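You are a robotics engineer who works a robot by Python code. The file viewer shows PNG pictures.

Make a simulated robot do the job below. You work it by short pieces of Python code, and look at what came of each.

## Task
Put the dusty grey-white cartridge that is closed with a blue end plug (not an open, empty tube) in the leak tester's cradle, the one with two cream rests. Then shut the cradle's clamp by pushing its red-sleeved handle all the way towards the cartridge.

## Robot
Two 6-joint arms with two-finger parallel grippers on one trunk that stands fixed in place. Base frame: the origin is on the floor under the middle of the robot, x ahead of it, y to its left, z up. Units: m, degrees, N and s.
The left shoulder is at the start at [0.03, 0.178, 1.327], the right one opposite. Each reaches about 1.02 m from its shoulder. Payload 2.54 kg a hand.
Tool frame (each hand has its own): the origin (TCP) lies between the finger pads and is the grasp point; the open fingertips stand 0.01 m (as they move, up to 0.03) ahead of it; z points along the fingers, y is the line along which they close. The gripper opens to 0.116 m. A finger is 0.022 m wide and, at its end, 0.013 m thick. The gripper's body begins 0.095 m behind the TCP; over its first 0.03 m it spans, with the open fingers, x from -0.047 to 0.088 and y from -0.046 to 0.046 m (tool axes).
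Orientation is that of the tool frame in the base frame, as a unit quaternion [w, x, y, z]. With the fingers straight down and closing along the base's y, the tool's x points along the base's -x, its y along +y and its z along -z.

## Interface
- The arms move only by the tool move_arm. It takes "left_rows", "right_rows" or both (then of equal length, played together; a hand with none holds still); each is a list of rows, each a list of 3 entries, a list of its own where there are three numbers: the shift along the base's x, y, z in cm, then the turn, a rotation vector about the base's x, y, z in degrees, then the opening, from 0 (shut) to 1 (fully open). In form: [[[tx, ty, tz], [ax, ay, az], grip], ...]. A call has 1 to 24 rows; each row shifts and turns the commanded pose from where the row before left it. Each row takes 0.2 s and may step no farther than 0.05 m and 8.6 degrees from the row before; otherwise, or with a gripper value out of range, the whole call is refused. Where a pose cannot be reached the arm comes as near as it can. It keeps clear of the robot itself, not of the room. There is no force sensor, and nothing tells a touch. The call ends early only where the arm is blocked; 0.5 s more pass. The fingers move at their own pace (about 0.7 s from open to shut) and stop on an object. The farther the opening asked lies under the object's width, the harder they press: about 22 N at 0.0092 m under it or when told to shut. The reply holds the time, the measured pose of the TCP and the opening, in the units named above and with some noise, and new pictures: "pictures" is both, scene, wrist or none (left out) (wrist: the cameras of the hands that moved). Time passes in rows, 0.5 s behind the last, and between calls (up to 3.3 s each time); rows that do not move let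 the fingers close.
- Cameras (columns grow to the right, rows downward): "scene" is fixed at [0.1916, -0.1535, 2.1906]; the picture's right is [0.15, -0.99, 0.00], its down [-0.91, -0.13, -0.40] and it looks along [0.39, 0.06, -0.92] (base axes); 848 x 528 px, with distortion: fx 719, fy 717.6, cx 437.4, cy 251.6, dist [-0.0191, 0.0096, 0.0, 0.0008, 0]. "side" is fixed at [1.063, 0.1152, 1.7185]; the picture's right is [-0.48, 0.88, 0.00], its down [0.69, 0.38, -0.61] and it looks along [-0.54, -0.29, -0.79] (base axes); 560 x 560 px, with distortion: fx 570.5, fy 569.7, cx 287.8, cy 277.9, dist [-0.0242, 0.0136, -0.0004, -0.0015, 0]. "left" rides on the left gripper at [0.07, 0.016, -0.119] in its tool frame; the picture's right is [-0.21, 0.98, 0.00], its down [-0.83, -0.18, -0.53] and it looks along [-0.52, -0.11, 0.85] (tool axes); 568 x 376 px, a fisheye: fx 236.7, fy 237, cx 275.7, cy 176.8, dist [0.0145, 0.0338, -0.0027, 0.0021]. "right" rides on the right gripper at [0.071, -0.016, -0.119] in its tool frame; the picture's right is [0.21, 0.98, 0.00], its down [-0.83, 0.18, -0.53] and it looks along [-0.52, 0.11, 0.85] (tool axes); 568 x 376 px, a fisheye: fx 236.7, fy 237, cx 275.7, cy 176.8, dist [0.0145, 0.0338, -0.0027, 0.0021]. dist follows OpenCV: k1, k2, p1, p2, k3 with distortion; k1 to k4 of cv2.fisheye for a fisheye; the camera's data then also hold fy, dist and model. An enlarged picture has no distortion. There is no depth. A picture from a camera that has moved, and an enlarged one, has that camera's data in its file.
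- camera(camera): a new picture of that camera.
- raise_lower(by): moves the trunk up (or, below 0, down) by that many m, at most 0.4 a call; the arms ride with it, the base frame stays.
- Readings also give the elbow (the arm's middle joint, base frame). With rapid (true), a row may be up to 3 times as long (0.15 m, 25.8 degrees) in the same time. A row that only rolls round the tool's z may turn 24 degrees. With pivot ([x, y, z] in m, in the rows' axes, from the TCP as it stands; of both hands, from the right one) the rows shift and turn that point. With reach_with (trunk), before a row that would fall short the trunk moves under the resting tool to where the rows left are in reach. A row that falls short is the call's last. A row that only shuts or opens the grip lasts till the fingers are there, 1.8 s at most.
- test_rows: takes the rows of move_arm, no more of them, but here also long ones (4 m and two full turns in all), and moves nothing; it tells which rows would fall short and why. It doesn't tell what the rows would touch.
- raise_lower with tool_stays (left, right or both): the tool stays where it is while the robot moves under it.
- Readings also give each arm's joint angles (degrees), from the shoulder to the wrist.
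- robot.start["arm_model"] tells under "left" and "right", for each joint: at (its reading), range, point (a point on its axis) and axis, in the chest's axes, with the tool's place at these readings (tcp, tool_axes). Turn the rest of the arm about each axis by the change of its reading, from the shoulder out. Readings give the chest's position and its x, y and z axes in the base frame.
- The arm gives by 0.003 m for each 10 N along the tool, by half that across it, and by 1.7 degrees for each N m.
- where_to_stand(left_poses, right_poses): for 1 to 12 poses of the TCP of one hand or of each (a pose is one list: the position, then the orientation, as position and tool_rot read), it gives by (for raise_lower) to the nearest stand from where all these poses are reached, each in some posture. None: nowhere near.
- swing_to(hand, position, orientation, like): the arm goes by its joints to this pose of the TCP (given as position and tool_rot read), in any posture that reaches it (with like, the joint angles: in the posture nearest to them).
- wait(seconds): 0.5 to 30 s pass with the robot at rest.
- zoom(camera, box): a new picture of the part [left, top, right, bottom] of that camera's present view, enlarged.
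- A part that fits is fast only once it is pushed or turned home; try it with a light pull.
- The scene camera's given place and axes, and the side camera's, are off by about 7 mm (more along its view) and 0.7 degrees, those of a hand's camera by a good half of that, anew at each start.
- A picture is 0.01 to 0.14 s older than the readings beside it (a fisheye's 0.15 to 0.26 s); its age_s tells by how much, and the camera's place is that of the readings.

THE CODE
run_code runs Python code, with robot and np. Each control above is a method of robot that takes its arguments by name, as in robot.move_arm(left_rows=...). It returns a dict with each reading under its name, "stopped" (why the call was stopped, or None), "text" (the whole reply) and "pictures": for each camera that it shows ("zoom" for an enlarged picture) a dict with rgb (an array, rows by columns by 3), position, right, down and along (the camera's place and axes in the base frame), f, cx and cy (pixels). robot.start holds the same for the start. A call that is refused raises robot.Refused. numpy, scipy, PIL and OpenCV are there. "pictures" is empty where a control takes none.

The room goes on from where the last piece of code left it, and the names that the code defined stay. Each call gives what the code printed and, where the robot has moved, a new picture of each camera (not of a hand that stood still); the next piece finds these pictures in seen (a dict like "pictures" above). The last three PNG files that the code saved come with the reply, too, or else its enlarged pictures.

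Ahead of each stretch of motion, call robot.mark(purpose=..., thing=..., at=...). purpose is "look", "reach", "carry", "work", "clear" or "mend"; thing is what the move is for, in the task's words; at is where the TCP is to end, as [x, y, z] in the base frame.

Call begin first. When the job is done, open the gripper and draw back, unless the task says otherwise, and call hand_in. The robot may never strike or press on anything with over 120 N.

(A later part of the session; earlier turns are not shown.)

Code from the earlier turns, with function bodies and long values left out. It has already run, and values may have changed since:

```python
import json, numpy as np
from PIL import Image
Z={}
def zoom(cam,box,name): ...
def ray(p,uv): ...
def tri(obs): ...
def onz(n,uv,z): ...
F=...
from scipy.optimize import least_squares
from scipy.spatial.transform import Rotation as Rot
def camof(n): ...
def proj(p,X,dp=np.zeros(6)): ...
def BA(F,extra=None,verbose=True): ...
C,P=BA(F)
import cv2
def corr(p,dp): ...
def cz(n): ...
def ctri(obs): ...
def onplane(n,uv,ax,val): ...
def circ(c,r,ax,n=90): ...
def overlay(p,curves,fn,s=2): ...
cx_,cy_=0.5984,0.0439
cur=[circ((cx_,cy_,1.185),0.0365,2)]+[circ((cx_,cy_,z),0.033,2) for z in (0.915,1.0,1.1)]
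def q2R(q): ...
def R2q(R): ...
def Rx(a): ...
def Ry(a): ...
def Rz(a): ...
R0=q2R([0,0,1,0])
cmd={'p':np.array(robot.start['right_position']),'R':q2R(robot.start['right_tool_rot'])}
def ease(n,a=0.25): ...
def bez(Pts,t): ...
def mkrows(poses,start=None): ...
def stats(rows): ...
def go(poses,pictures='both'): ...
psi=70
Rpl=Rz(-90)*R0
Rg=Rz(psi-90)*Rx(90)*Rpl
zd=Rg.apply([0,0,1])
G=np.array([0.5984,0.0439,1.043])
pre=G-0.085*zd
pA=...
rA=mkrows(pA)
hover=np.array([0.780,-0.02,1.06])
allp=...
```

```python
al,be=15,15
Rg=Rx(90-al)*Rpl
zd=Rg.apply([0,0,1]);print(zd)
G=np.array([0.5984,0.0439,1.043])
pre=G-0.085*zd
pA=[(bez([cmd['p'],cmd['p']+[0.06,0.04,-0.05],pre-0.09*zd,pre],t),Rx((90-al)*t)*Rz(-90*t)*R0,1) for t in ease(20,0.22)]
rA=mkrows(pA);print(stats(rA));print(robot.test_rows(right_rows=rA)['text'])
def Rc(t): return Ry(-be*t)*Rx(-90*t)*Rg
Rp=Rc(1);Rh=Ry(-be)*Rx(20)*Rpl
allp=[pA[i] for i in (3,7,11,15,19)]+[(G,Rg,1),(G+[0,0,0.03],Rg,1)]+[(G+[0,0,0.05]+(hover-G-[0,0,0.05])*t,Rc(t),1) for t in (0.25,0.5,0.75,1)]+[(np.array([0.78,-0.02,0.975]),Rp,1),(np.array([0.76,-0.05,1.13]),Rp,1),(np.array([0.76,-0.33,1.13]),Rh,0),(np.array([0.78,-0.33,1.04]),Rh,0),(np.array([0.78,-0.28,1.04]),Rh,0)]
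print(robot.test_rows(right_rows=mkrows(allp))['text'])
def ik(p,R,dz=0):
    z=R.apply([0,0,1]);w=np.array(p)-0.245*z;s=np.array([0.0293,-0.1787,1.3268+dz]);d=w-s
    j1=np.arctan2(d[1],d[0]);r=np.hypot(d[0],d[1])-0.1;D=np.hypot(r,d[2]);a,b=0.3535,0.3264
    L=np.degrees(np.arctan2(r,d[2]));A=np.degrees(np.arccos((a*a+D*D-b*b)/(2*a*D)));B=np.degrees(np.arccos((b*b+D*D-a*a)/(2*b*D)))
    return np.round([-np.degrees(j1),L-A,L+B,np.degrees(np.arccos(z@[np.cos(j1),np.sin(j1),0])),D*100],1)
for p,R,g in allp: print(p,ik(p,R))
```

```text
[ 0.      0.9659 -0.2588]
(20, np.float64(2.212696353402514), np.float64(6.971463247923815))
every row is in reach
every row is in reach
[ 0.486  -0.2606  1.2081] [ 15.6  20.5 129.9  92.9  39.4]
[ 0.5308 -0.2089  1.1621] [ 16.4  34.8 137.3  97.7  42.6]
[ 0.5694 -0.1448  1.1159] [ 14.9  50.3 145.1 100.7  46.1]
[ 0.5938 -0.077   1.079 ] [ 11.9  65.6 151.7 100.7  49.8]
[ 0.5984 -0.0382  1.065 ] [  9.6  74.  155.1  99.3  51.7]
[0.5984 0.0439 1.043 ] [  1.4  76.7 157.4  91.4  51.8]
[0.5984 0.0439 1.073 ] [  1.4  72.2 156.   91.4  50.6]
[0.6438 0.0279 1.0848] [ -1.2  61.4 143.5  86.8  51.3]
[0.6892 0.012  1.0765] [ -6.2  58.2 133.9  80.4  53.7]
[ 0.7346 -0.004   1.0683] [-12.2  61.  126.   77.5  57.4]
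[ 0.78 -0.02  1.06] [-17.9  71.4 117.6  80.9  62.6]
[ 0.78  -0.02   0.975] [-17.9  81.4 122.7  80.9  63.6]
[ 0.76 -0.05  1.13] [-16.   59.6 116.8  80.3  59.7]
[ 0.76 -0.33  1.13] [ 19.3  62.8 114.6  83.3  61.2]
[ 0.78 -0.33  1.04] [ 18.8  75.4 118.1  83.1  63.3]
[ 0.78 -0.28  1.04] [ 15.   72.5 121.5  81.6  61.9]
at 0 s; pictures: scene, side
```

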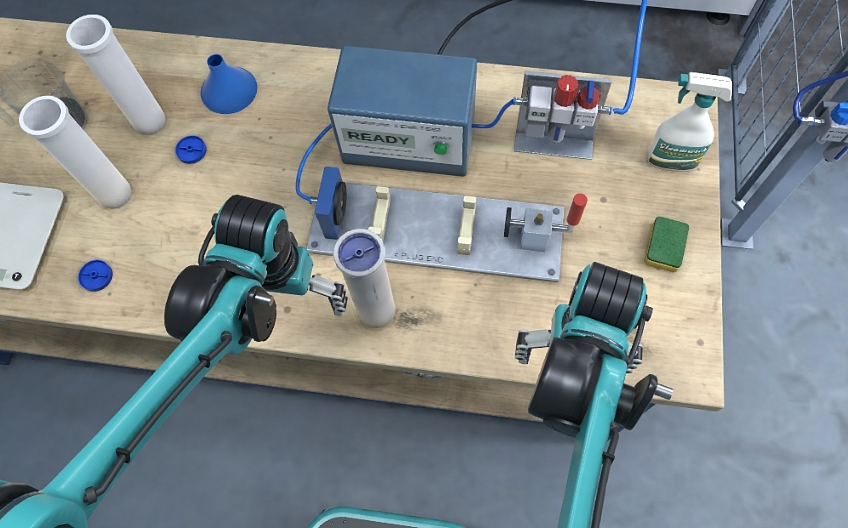

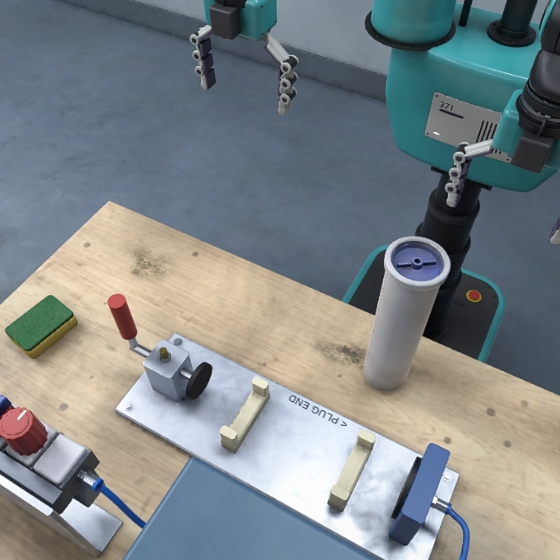

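```python
robot.mark(purpose='reach',thing='grey-white cartridge with the blue end plug',at=G.tolist())
r=go(pA)
Z['rA']=r['pictures']['right'];LOG={'A':r}
print({a:b for a,b in Z['rA'].items() if a!='rgb'})
```

```text
stopped None
time_s: 5.2
left_position: [0.4998, 0.1153, 1.2143]
left_tool_rot: [-0.001, 0.0, 1.0, 0.0]
left_opening: 0.1161
left_joint angles: [-7.6, 18.5, 0.0, 127.8, 0.0, 89.9, 7.6]
left_elbow: [0.1407, 0.1627, 1.664]
right_position: [0.5963, -0.0368, 1.0666]
right_tool_rot: [-0.431, 0.561, 0.56, 0.43]
right_opening: 0.1158
right_joint angles: [9.6, 72.9, 0.0, 156.0, 74.8, 99.2, 87.4]
right_elbow: [0.3631, -0.2328, 1.431]
right joints allow a turn about the tool's z of: [80.0, -260.0]
trunk travel left (down, up): [-0.375, 0.165]
chest position: [0.0042, -0.0012, 1.3257]
chest axes: [[1.0, 0.0, -0.0033], [0.0, 1.0, 0.0004], [0.0033, -0.0004, 1.0]]
err mm [-2.1     1.4037  1.6004] deg [ 0.0532  0.1137 -0.015 ]
{'position': array([ 0.5809, -0.1332,  1.1632]), 'right': array([0.9771, 0.0564, 0.2053]), 'down': array([ 0.1808, -0.7286, -0.6607]), 'along': array([ 0.1124,  0.6826, -0.722 ]), 'f': 236.7, 'cx': 275.7, 'cy': 176.8, 'fy': 237.0, 'dist': array([ 0.0145,  0.0338, -0.0027,  0.0021]), 'model': 'fisheye', 'age_s': 0.195}
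at 5 s; pictures: scene, right, side
```

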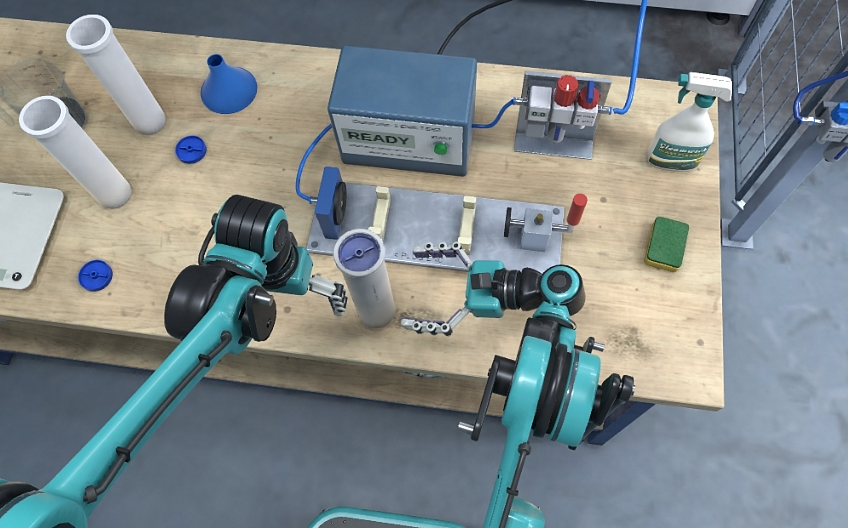

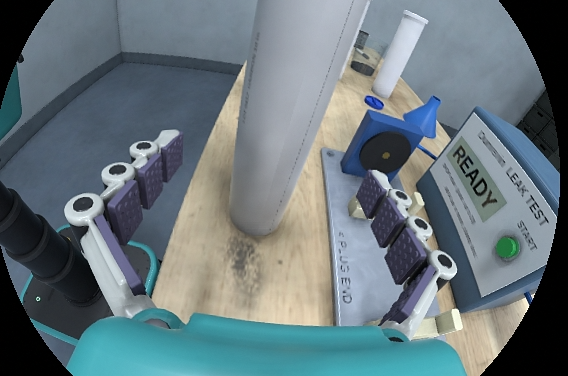

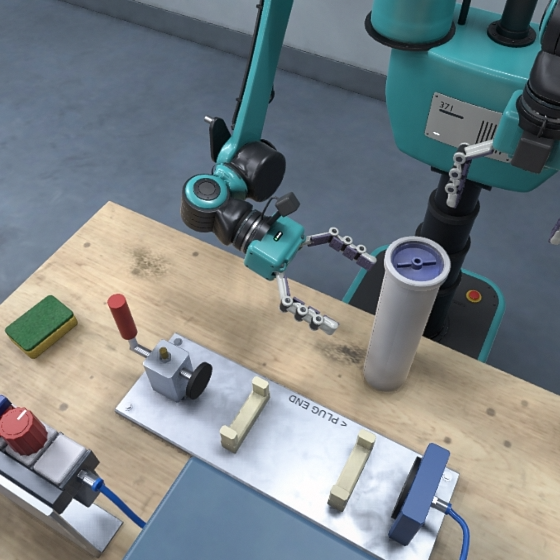

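```python
zoom('scene',[385,235,545,340],'s6')
zoom('side',[255,215,385,345],'d5')
zoom('right',[50,20,480,330],'r3')
w=robot.camera(camera='right');print(w['text']);Z['rA']=w['pictures']['right']
```

```text
s6 (527, 848, 3) 3598.3 285.7 83.2
d5 (560, 560, 3) 2450.1 141.2 270.8
r3 (568, 568, 3) 195.6 308.0 287.2
taken
at 5 s; pictures: 022_zoom.png, 023_zoom.png, 024_zoom.png
```

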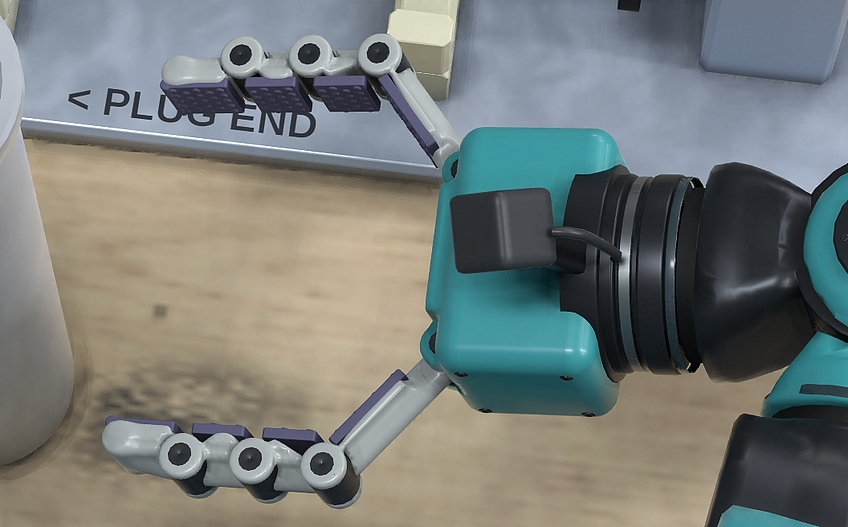

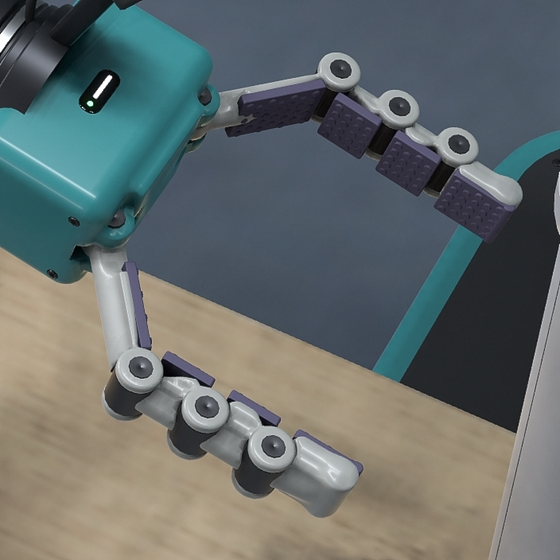

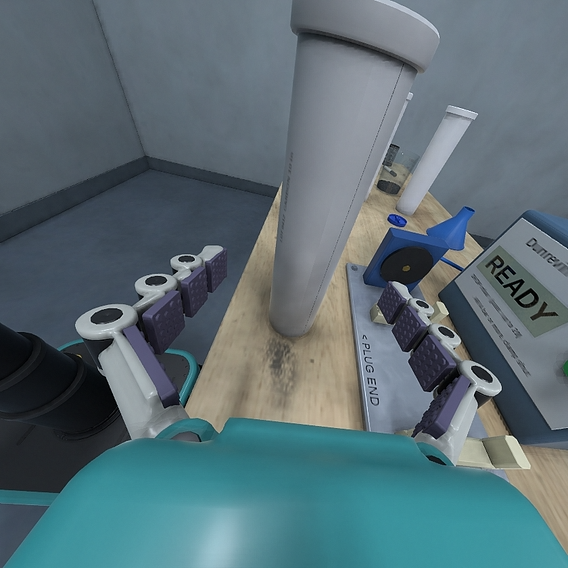

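```python
zoom('right',[300,110,540,350],'r4')
zoom('right',[50,110,200,260],'r5')
rr=robot.wait(seconds=0.5) if False else None
print({a:b for a,b in Z['r4'].items() if a!='rgb'})
pins={'pF1':[('s6',(241,54)),('d5',(274,446))],'pF2':[('s6',(310,53)),('d5',(207,406))],'pF3':[('s6',(379,51)),('d5',(141,367))],
'pN1':[('s6',(182,455)),('d5',(459,143))],'pN2':[('s6',(251,459)),('d5',(399,105))],'pN3':[('s6',(322,463)),('d5',(342,69))]}
pT=np.array(r['right_position']);RT=q2R(r['right_tool_rot'])
for k,v in pins.items():
    X,e=ctri(v);print(k,X,e,RT.inv().apply(X-pT))
cur=[circ((cx_,cy_,1.185),0.04,2)]+[circ((cx_,cy_,z),0.0355,2) for z in (0.915,1.0,1.1,1.17)]
cur=[c for c in cur]
overlay(corr(Z['r3'],np.zeros(6)),cur,'o1.png')
Image.fromarray(Z['r4']['rgb']).resize((1136,1136),Image.BICUBIC).save('o2.png');Image.fromarray(Z['r5']['rgb']).save('o3.png')
```

```text
r4 (568, 568, 3) 217.9 100.5 100.5
r5 (568, 568, 3) 541.1 746.6 254.8
{'position': array([ 0.5809, -0.1332,  1.1632]), 'right': array([0.9771, 0.0564, 0.2053]), 'down': array([ 0.1808, -0.7286, -0.6607]), 'along': array([ 0.1124,  0.6826, -0.722 ]), 'f': 217.9, 'cx': 100.5, 'cy': 100.5, 'age_s': 0.195}
pF1 [ 0.6672 -0.0504  1.0814] [0.1, 0.1] [ 0.011   0.0709 -0.017 ]
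pF2 [ 0.6678 -0.0738  1.0877] [0.1, 0.1] [ 0.011   0.0715 -0.0413]
pF3 [ 0.6687 -0.097   1.0942] [0.2, 0.2] [ 0.0113  0.0723 -0.0653]
pN1 [ 0.5251 -0.0514  1.0808] [0.2, 0.2] [ 0.0099 -0.0712 -0.0177]
pN2 [ 0.5247 -0.0744  1.0875] [0.2, 0.2] [ 0.0104 -0.0716 -0.0417]
pN3 [ 0.5244 -0.0971  1.0936] [0.1, 0.1] [ 0.0104 -0.0719 -0.0652]
at 5 s; pictures: o1.png, o2.png, o3.png
```

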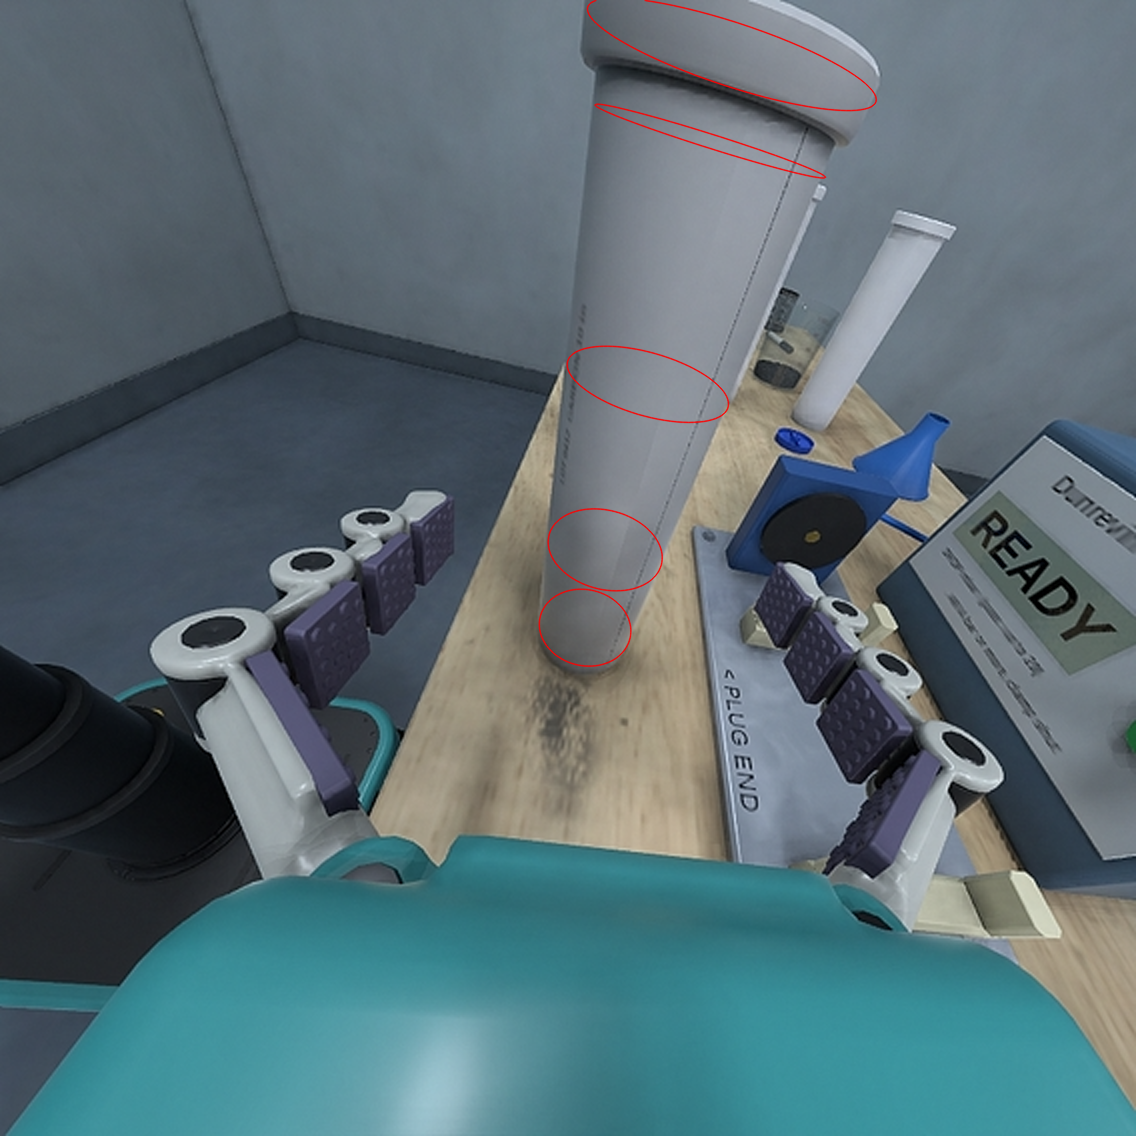

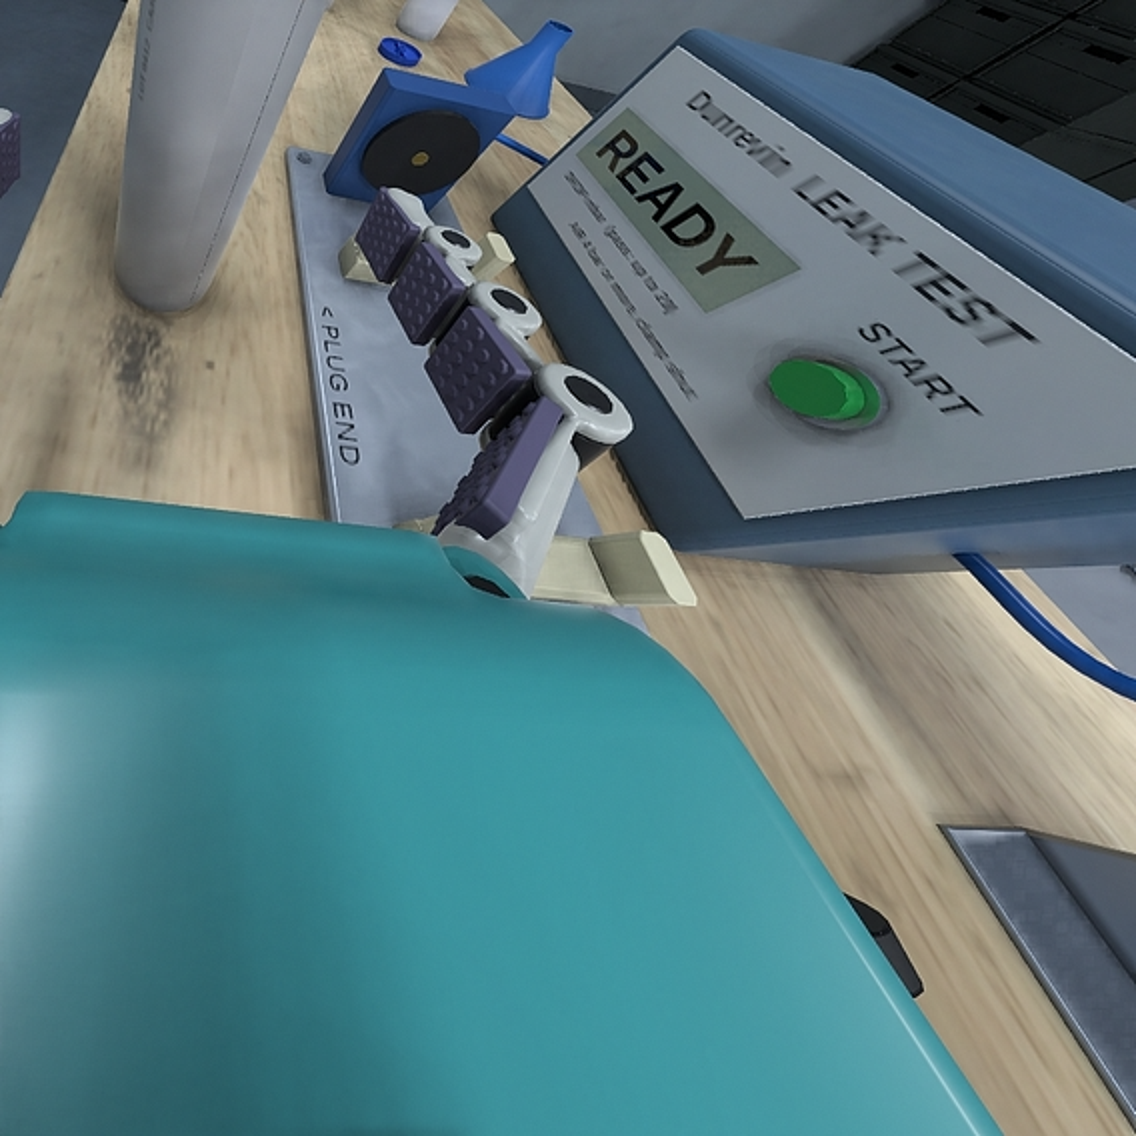

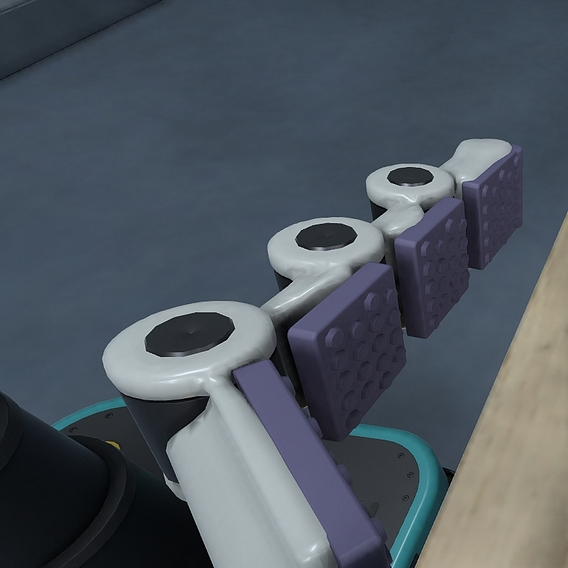

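```python
off=np.array([0.0018,-0.001,-0.001])
p0=cmd['p'].copy();Gc=G+off
pB=[(p0+(Gc-p0)*t,Rg,1-0.17*max(0,(t-0.5)/0.5)) for t in ease(8,0.35)]+[(Gc,Rg,0.83),(Gc,Rg,0)]
robot.mark(purpose='reach',thing='grey-white cartridge with the blue end plug',at=G.tolist())
r=go(pB);LOG['B']=r
```

```text
stopped None
time_s: 8.5
left_position: [0.5, 0.1151, 1.2147]
left_tool_rot: [-0.001, 0.0, 1.0, 0.0]
left_opening: 0.1161
left_joint angles: [-7.7, 18.5, 0.0, 127.7, 0.0, 89.9, 7.6]
left_elbow: [0.1407, 0.1627, 1.664]
right_position: [0.5999, 0.044, 1.0426]
right_tool_rot: [-0.432, 0.561, 0.56, 0.431]
right_opening: 0.0687
right_joint angles: [1.5, 76.1, 0.0, 157.9, 75.1, 91.5, 89.5]
right_elbow: [0.3723, -0.1864, 1.4134]
right joints allow a turn about the tool's z of: [80.0, -260.0]
trunk travel left (down, up): [-0.375, 0.165]
chest position: [0.004, -0.0011, 1.3257]
chest axes: [[1.0, -0.0001, -0.0032], [0.0001, 1.0, 0.0003], [0.0032, -0.0003, 1.0]]
err mm [-0.3  1.1  0.6] deg [ 0.1816  0.1136 -0.015 ]
at 9 s; pictures: scene, right, side
```

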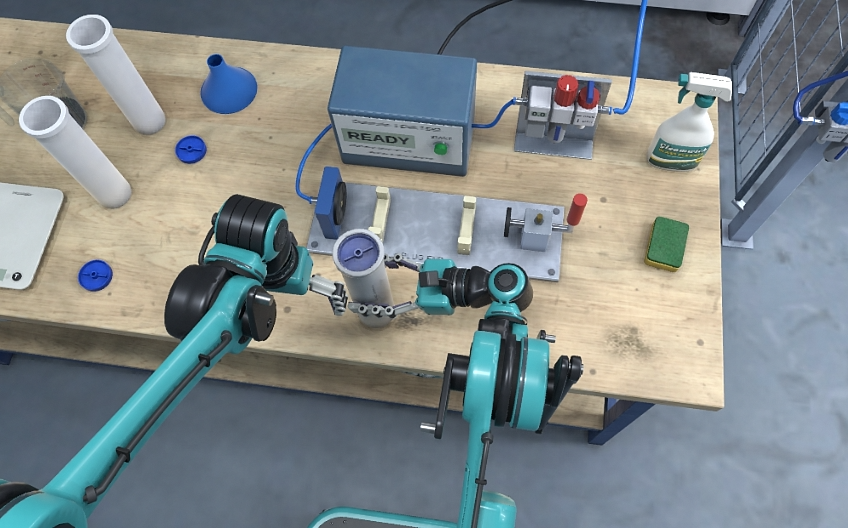

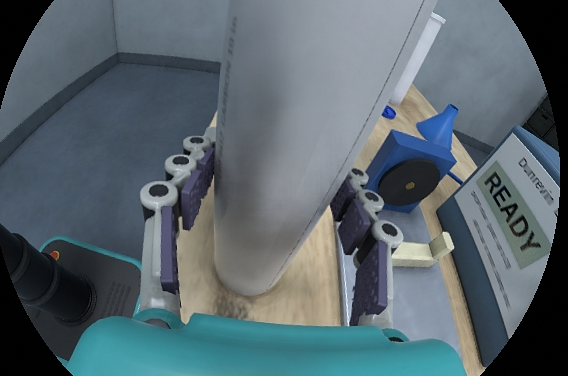

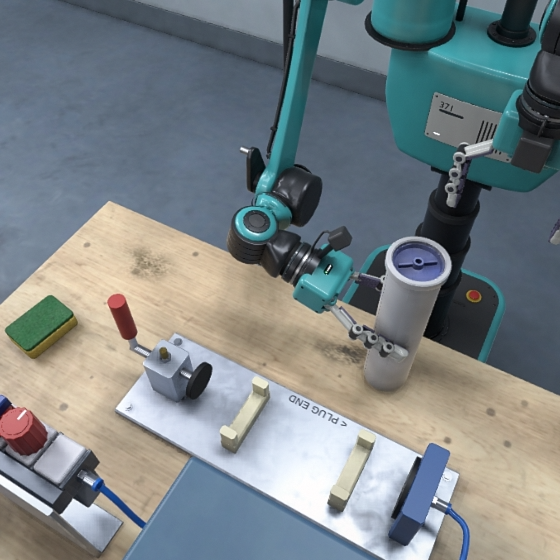

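```python
zoom('scene',[285,222,455,335],'s7');zoom('side',[325,230,495,400],'d6')
hover=np.array([0.780,-0.0205,1.068])
p0=cmd['p'].copy()
def ss(x): x=np.clip(x,0,1);return x*x*(3-2*x)
def lin(x,a=0.2):
    x=np.clip(x,0,1);return np.interp(x,np.arange(0,201)/200,np.r_[0,ease(200,a)])
N=22
ts=ease(N,0.2)
pC=[(bez([p0,p0+[0,0,0.10],[0.76,-0.02,1.15],hover],t),Rc(lin((i+1-2)/(N-4))),0) for i,t in enumerate(ts)]
rC=mkrows(pC);print(stats(rC))
le=np.r_[0,ease(12,0.4),np.ones(N-12)]
lrows=[[[float(-3*d),float(11*d),0.0],[0,0,0],1] for d in np.diff(le)]
print(robot.test_rows(right_rows=rC,left_rows=lrows)['text'])
boxes={'table':([0.4,-0.6,0],[1.2,1,0.9]),'plate':([0.70,-0.29,0.9],[0.862,0.2,0.912]),'restL':([0.729,0.053,0.9],[0.832,0.077,0.966]),'restR':([0.729,-0.117,0.9],[0.832,-0.093,0.966]),
'blue':([0.73,0.135,0.9],[0.831,0.171,1.025]),'clamp':([0.749,-0.262,0.9],[0.812,-0.177,1.016]),'tester':([0.885,-0.1,0.9],[1.1,0.18,1.115]),'handle':([0.767,-0.31,0.97],[0.793,-0.284,1.096])}
cyl=np.vstack([circ((0,0,z),0.04 if z>0.128 else 0.0355,2,24) for z in np.linspace(-0.1426,0.143,24)])
cylT=Rg.inv().apply(cyl)
for p,R,g in pC:
    X=R.apply(cylT)+p
    d={k:np.linalg.norm(np.maximum(0,np.maximum(np.array(a)-X,X-np.array(b))),axis=1).min() for k,(a,b) in boxes.items()}
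    k=min(d,key=d.get);print(p,ik(p,R),k,round(d[k]*1000),'minx',X[:,0].min().round(3))
```

```text
s7 (527, 848, 3) 3340.9 737.6 137.9
d6 (560, 560, 3) 1866.3 -121.9 157.6
(22, np.float64(1.4496022951455736), np.float64(5.930993496858691))
every row is in reach
[0.6002 0.0429 1.0448] [  1.5  76.6 157.   91.5  51.9] table 2 minx 0.561
[0.6008 0.0427 1.0526] [  1.5  75.5 156.6  91.5  51.7] table 10 minx 0.561
[0.6029 0.0418 1.0636] [  1.5  73.2 155.5  91.3  51.2] table 20 minx 0.563
[0.6074 0.0401 1.0758] [  1.2  69.5 153.4  90.8  50.6] table 31 minx 0.566
[0.6141 0.0375 1.0872] [  0.6  65.3 150.5  89.8  50.1] table 41 minx 0.57
[0.6226 0.0342 1.0971] [ -0.2  61.4 147.1  88.5  49.9] table 50 minx 0.577
[0.6327 0.0303 1.1055] [ -1.2  58.1 143.5  86.9  50. ] table 60 minx 0.585
[0.6439 0.026  1.1122] [ -2.3  55.6 139.9  85.2  50.4] restR 66 minx 0.594
[0.6562 0.0213 1.1174] [ -3.5  53.8 136.4  83.5  51.1] restR 57 minx 0.605
[0.6692 0.0164 1.1211] [ -4.8  52.6 133.1  81.9  52. ] restR 52 minx 0.617
[0.6826 0.0114 1.1232] [ -6.2  52.2 130.   80.4  52.9] restR 48 minx 0.63
[0.6962 0.0064 1.1238] [ -7.6  52.4 127.3  79.2  54. ] restR 45 minx 0.643
[0.7097 0.0015 1.1229] [ -9.1  53.1 124.9  78.2  55.1] restR 50 minx 0.657
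[ 0.7228 -0.0032  1.1204] [-10.7  54.4 122.8  77.7  56.2] restR 58 minx 0.671
[ 0.7353 -0.0076  1.1163] [-12.3  56.2 121.1  77.5  57.4] clamp 52 minx 0.685
[ 0.7468 -0.0115  1.1108] [-13.9  58.5 119.7  77.8  58.5] clamp 44 minx 0.699
[ 0.7572 -0.0148  1.1037] [-15.4  61.2 118.5  78.6  59.7] clamp 40 minx 0.712
[ 0.7661 -0.0175  1.095 ] [-16.8  64.3 117.6  79.6  60.8] clamp 38 minx 0.723
[ 0.773  -0.0193  1.0855] [-17.7  67.2 117.   80.6  61.7] blue 26 minx 0.732
[ 0.7773 -0.0202  1.0766] [-17.9  69.2 116.8  80.9  62.2] blue 17 minx 0.738
[ 0.7794 -0.0205  1.0703] [-17.8  70.2 116.9  80.9  62.4] blue 14 minx 0.74
[ 0.78   -0.0205  1.068 ] [-17.8  70.5 117.   80.9  62.5] blue 13 minx 0.74
at 9 s; pictures: scene, side, 030_zoom.png, 031_zoom.png
```

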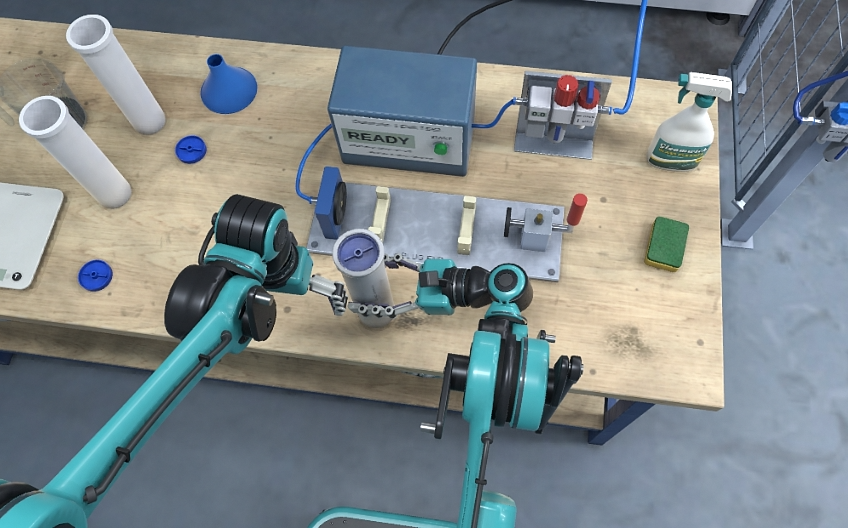

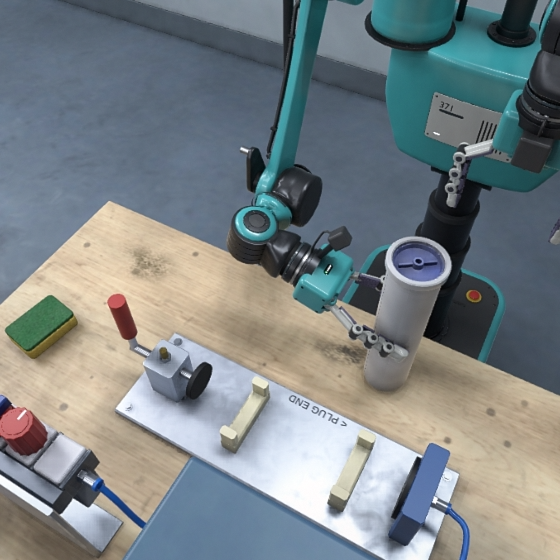

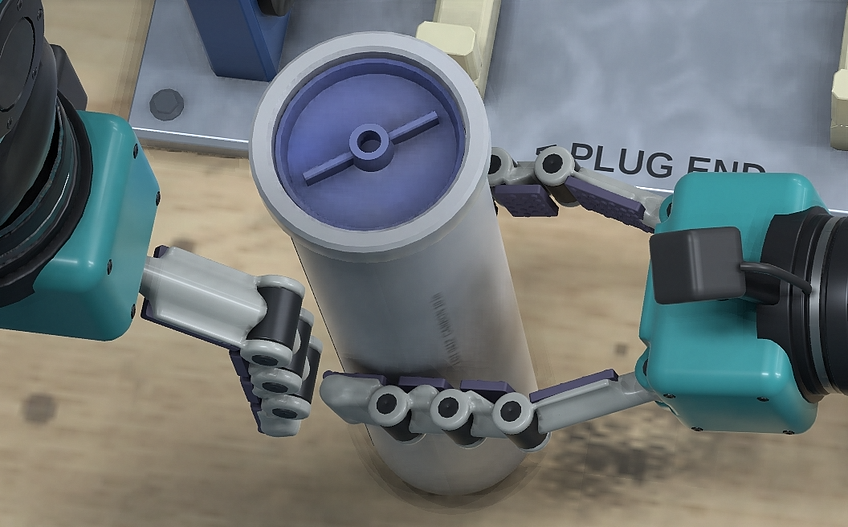

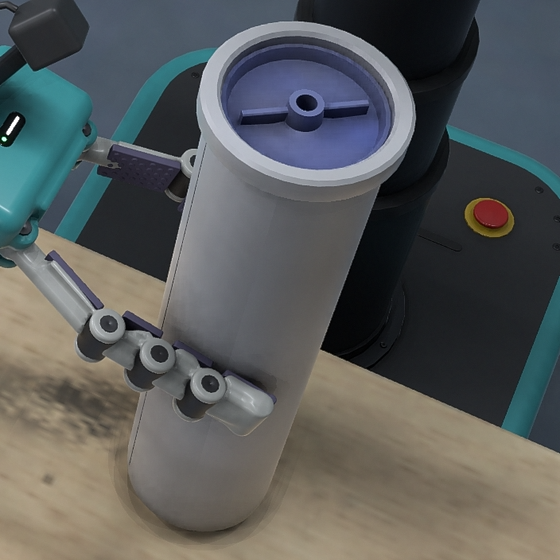

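```python
robot.mark(purpose='carry',thing='cartridge to the leak tester cradle, plug end towards the blue block',at=[0.780,-0.013,0.975])
r=robot.move_arm(right_rows=rC,left_rows=lrows,pictures='both');LOG['C']=r
cmd['p'],cmd['R']=np.array(pC[-1][0]),pC[-1][1]
print(r['stopped']);print(r['text'])
print('err mm',(np.array(r['right_position'])-cmd['p'])*1000,'deg',(q2R(r['right_tool_rot'])*cmd['R'].inv()).as_rotvec(degrees=True))
```

```text
None
time_s: 14.2
left_position: [0.4677, 0.2253, 1.2158]
left_tool_rot: [-0.001, 0.0, 1.0, 0.0]
left_opening: 0.1161
left_joint angles: [6.1, 13.5, 0.0, 129.1, 0.0, 89.9, -6.1]
left_elbow: [0.1111, 0.1843, 1.6708]
right_position: [0.7786, -0.0201, 1.0691]
right_tool_rot: [0.184, 0.708, 0.682, 0.0]
right_opening: 0.0687
right_joint angles: [-18.0, 68.7, 0.0, 118.2, -19.3, 80.7, 111.7]
right_elbow: [0.3414, -0.0767, 1.4541]
left joints allow a turn about the tool's z of: [160.0, -170.0]
right joints allow a turn about the tool's z of: [60.0, -280.0]
trunk travel left (down, up): [-0.375, 0.165]
chest position: [0.0051, 0.0013, 1.3252]
chest axes: [[1.0, 0.0, -0.0037], [0.0, 1.0, -0.0008], [0.0037, 0.0008, 1.0]]
err mm [-1.4  0.4  1.1] deg [-0.0613 -0.0985 -0.1519]
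at 14 s; pictures: scene, right, left, side
```

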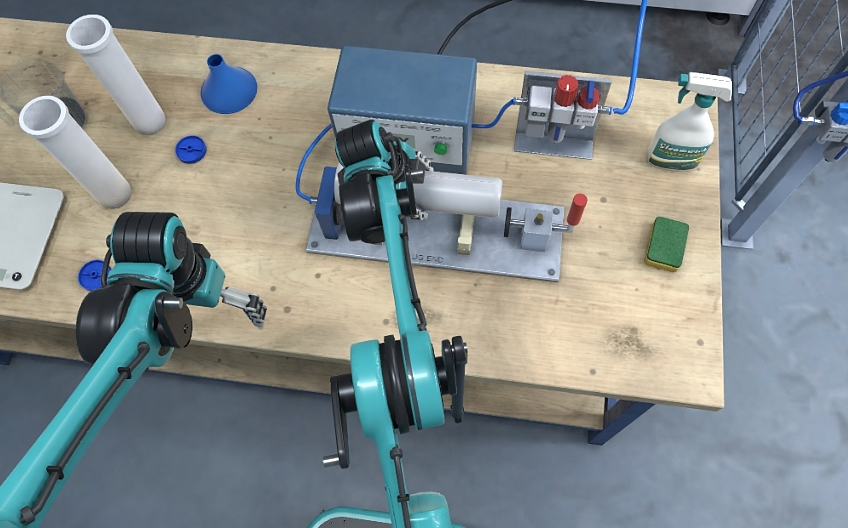

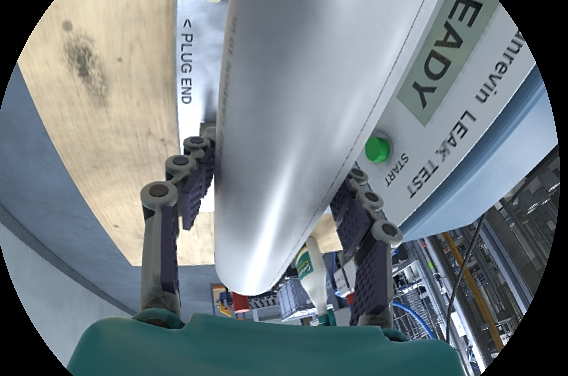

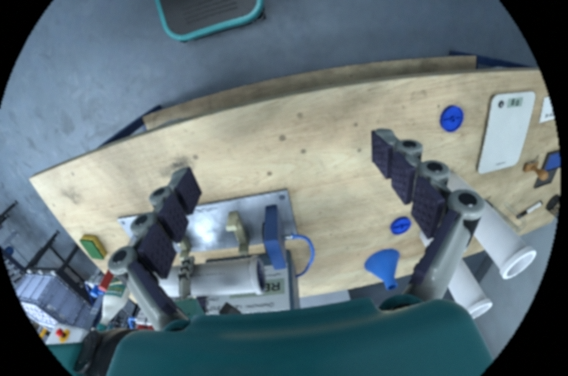

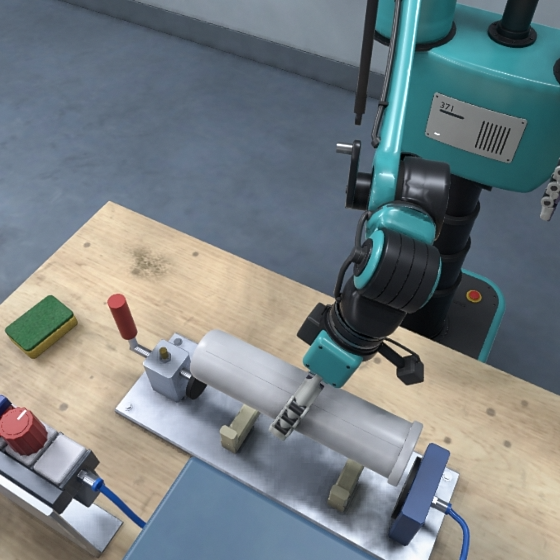

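```python
def cartcurves(c,ax=np.array([0,1,0.])):
    c=np.array(c);cur=[circ(c+ax*0.143,0.04,1),circ(c+ax*0.131,0.04,1)]+[circ(c+ax*s,0.0355,1) for s in (0.1,0.05,-0.05,-0.09,-0.125)]+[circ(c-ax*0.1426,0.028,1)]
    return cur
zoom('side',[170,290,470,560],'d7');zoom('scene',[400,150,560,250],'s8');zoom('left',[150,200,310,320],'l2')
c=np.array(r['right_position'])
overlay(cz('d7'),cartcurves(c),'o1.png',2);overlay(cz('s8'),cartcurves(c),'o2.png',1.5);overlay(cz('l2'),cartcurves(c),'o3.png',1.5)
```

```text
d7 (560, 560, 3) 1057.0 218.9 19.2
s8 (527, 848, 3) 3779.1 199.8 535.2
l2 (568, 568, 3) 686.3 454.6 -9.0
at 14 s; pictures: o1.png, o2.png, o3.png
```

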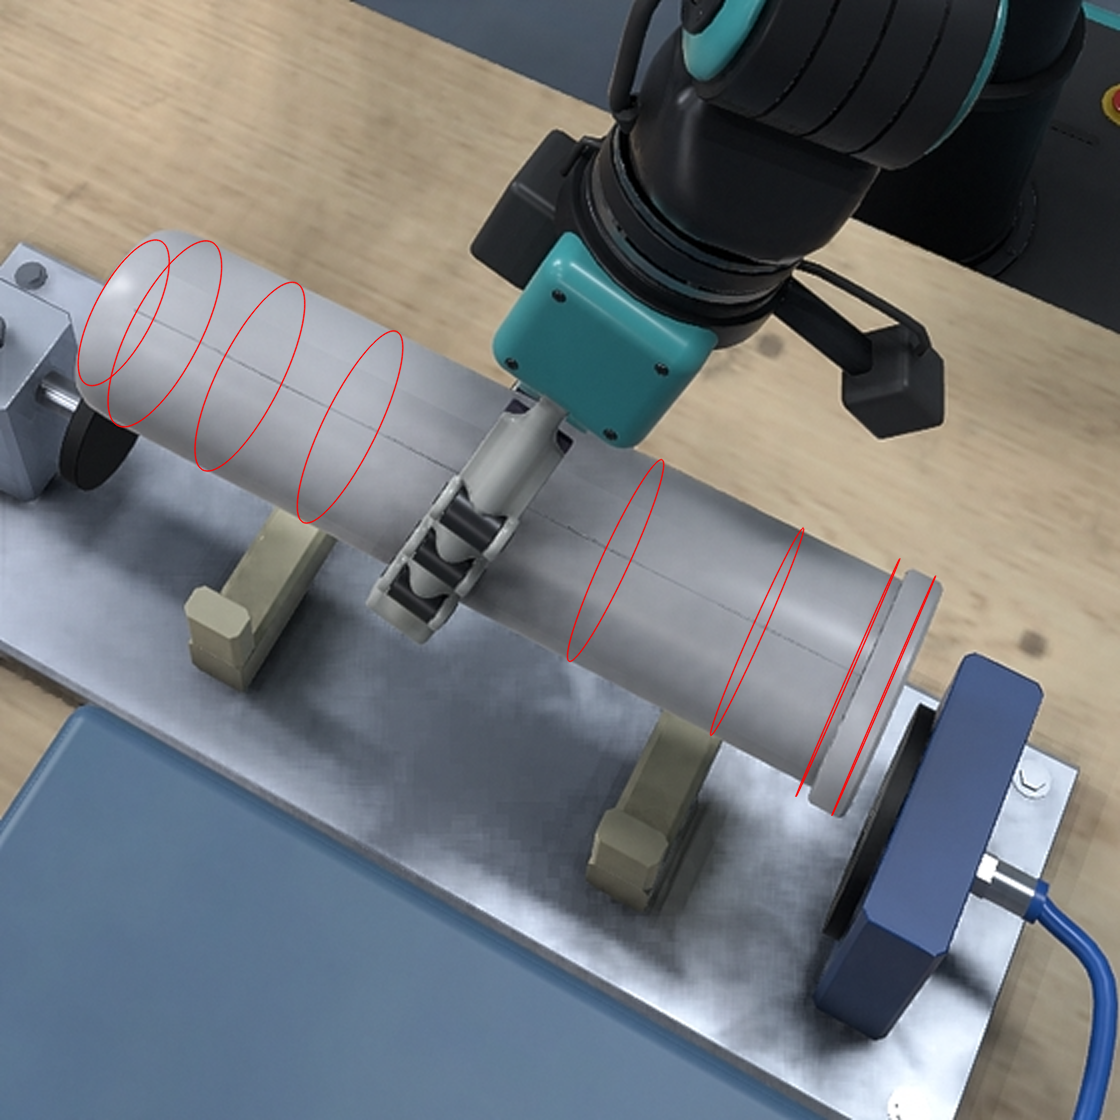

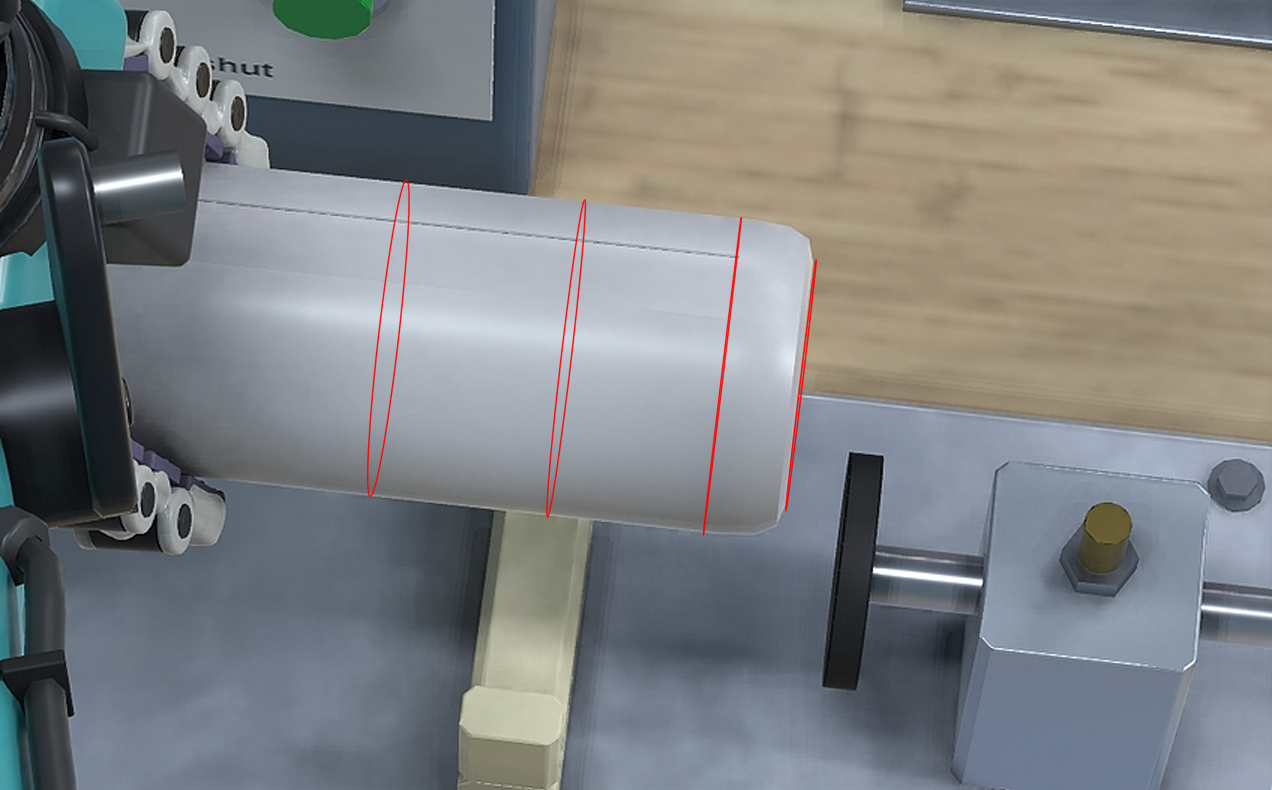

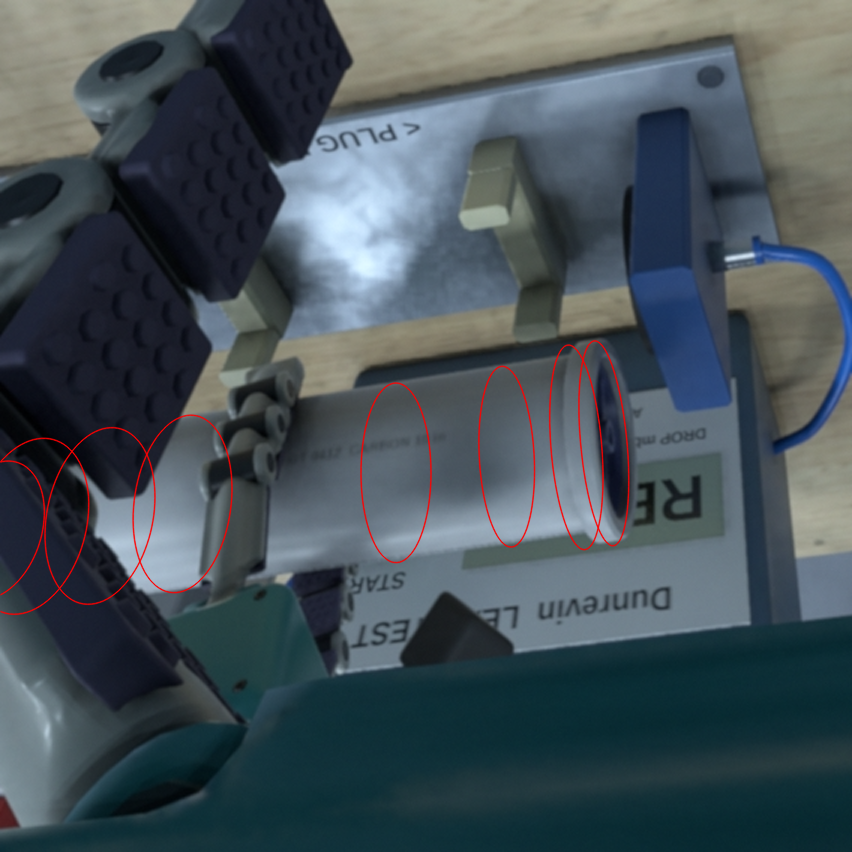

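```python
print('seal edge',onplane('d7',(458.5,352),0,0.745),onplane('d7',(411,466),0,0.815),onplane('d3',(355,197),0,0.745),onplane('d3',(264,408),0,0.815))
print('plug end',onplane('d7',(470.5,294),2,1.09),onplane('d7',(423,406),2,1.05))
p0=cmd['p'].copy();tgt=np.array([0.7808,-0.0165,0.9742])
s=np.array([0.04,0.14,0.29,0.45,0.60,0.73,0.83,0.90,0.95,0.98,1.0])
pD=[(np.array([p0[0]+(tgt[0]-p0[0])*min(1,2*t),p0[1]+(tgt[1]-p0[1])*t,p0[2]+(tgt[2]-p0[2])*t]),Rp,0) for t in s]
print(robot.test_rows(right_rows=mkrows(pD))['text'])
robot.mark(purpose='carry',thing='cartridge onto the two cream rests of the cradle',at=[0.780,-0.0165,0.975])
r=go(pD);LOG['D']=r
```

```text
seal edge [0.745  0.135  0.9964] [0.815  0.1363 0.9458] [0.745  0.1357 0.9973] [0.815  0.136  0.9466]
plug end [0.7473 0.1261 1.09  ] [0.8113 0.1267 1.05  ]
every row is in reach
stopped None
time_s: 16.9
left_position: [0.4677, 0.2253, 1.2158]
left_tool_rot: [-0.001, 0.0, 1.0, 0.0]
left_opening: 0.1161
left_joint angles: [6.1, 13.5, 0.0, 129.1, 0.0, 89.9, -6.1]
left_elbow: [0.1111, 0.1843, 1.6708]
right_position: [0.7787, -0.0154, 0.9759]
right_tool_rot: [0.183, 0.707, 0.683, 0.001]
right_opening: 0.0687
right_joint angles: [-18.2, 79.8, 0.0, 123.9, -19.2, 80.8, 111.9]
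right_elbow: [0.3623, -0.0705, 1.3877]
right joints allow a turn about the tool's z of: [60.0, -280.0]
trunk travel left (down, up): [-0.375, 0.165]
chest position: [0.005, 0.0013, 1.3253]
chest axes: [[1.0, 0.0, -0.0036], [0.0, 1.0, -0.0008], [0.0036, 0.0008, 1.0]]
err mm [-2.1  1.1  1.7] deg [ 0.0771 -0.0803  0.0283]
at 17 s; pictures: scene, right, side
```

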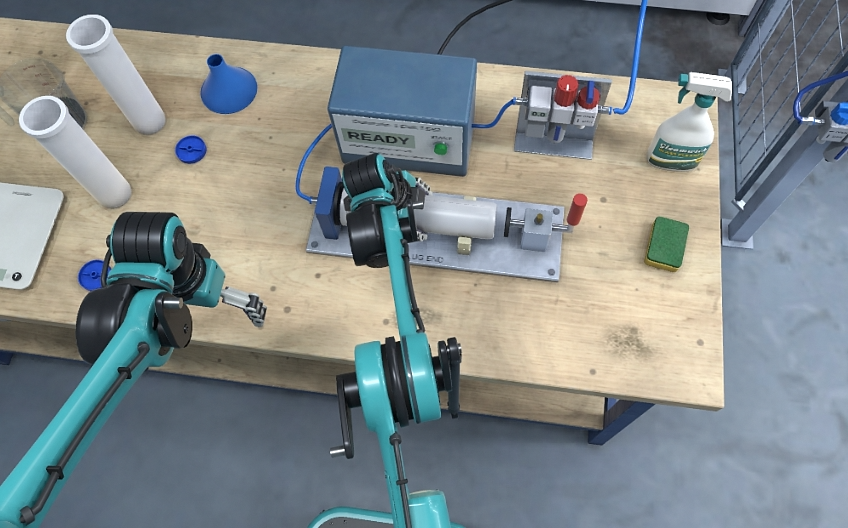

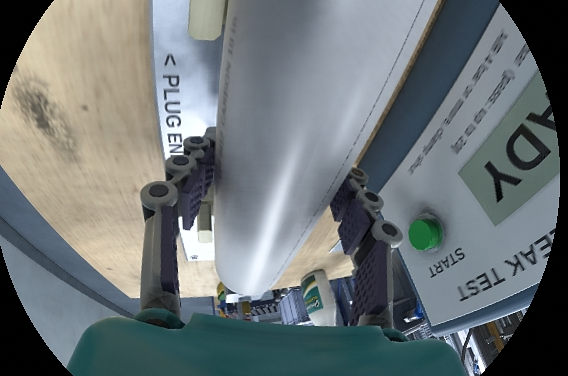

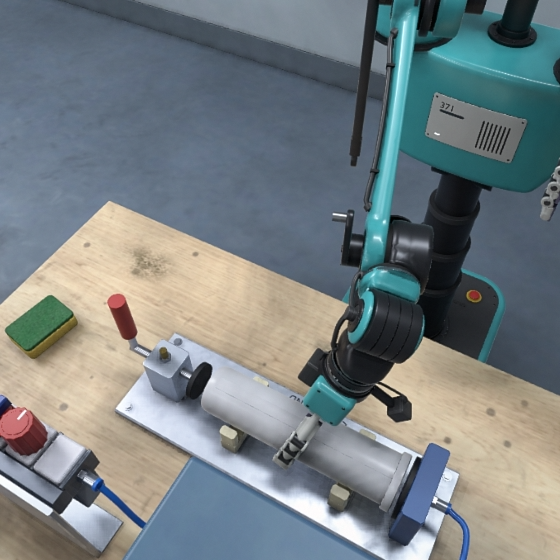

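```python
zoom('side',[170,330,470,560],'d8');zoom('scene',[440,180,600,280],'s9')
c=np.array([0.7802,-0.0135,0.975])
hc=[circ((0.7806,-0.2972,z),0.012,2) for z in (1.095,1.025)]
overlay(cz('d8'),cartcurves(c),'o1.png',2);overlay(cz('s9'),cartcurves(c)+hc+[circ((0.7806,-0.2972,0.975),0.005,2)],'o2.png',1.5);overlay(cz('d1'),hc,'o3.png',1.5)
```

```text
d8 (560, 560, 3) 1057.0 218.9 19.2
s9 (527, 848, 3) 3775.9 -10.1 376.9
at 17 s; pictures: o1.png, o2.png, o3.png
```

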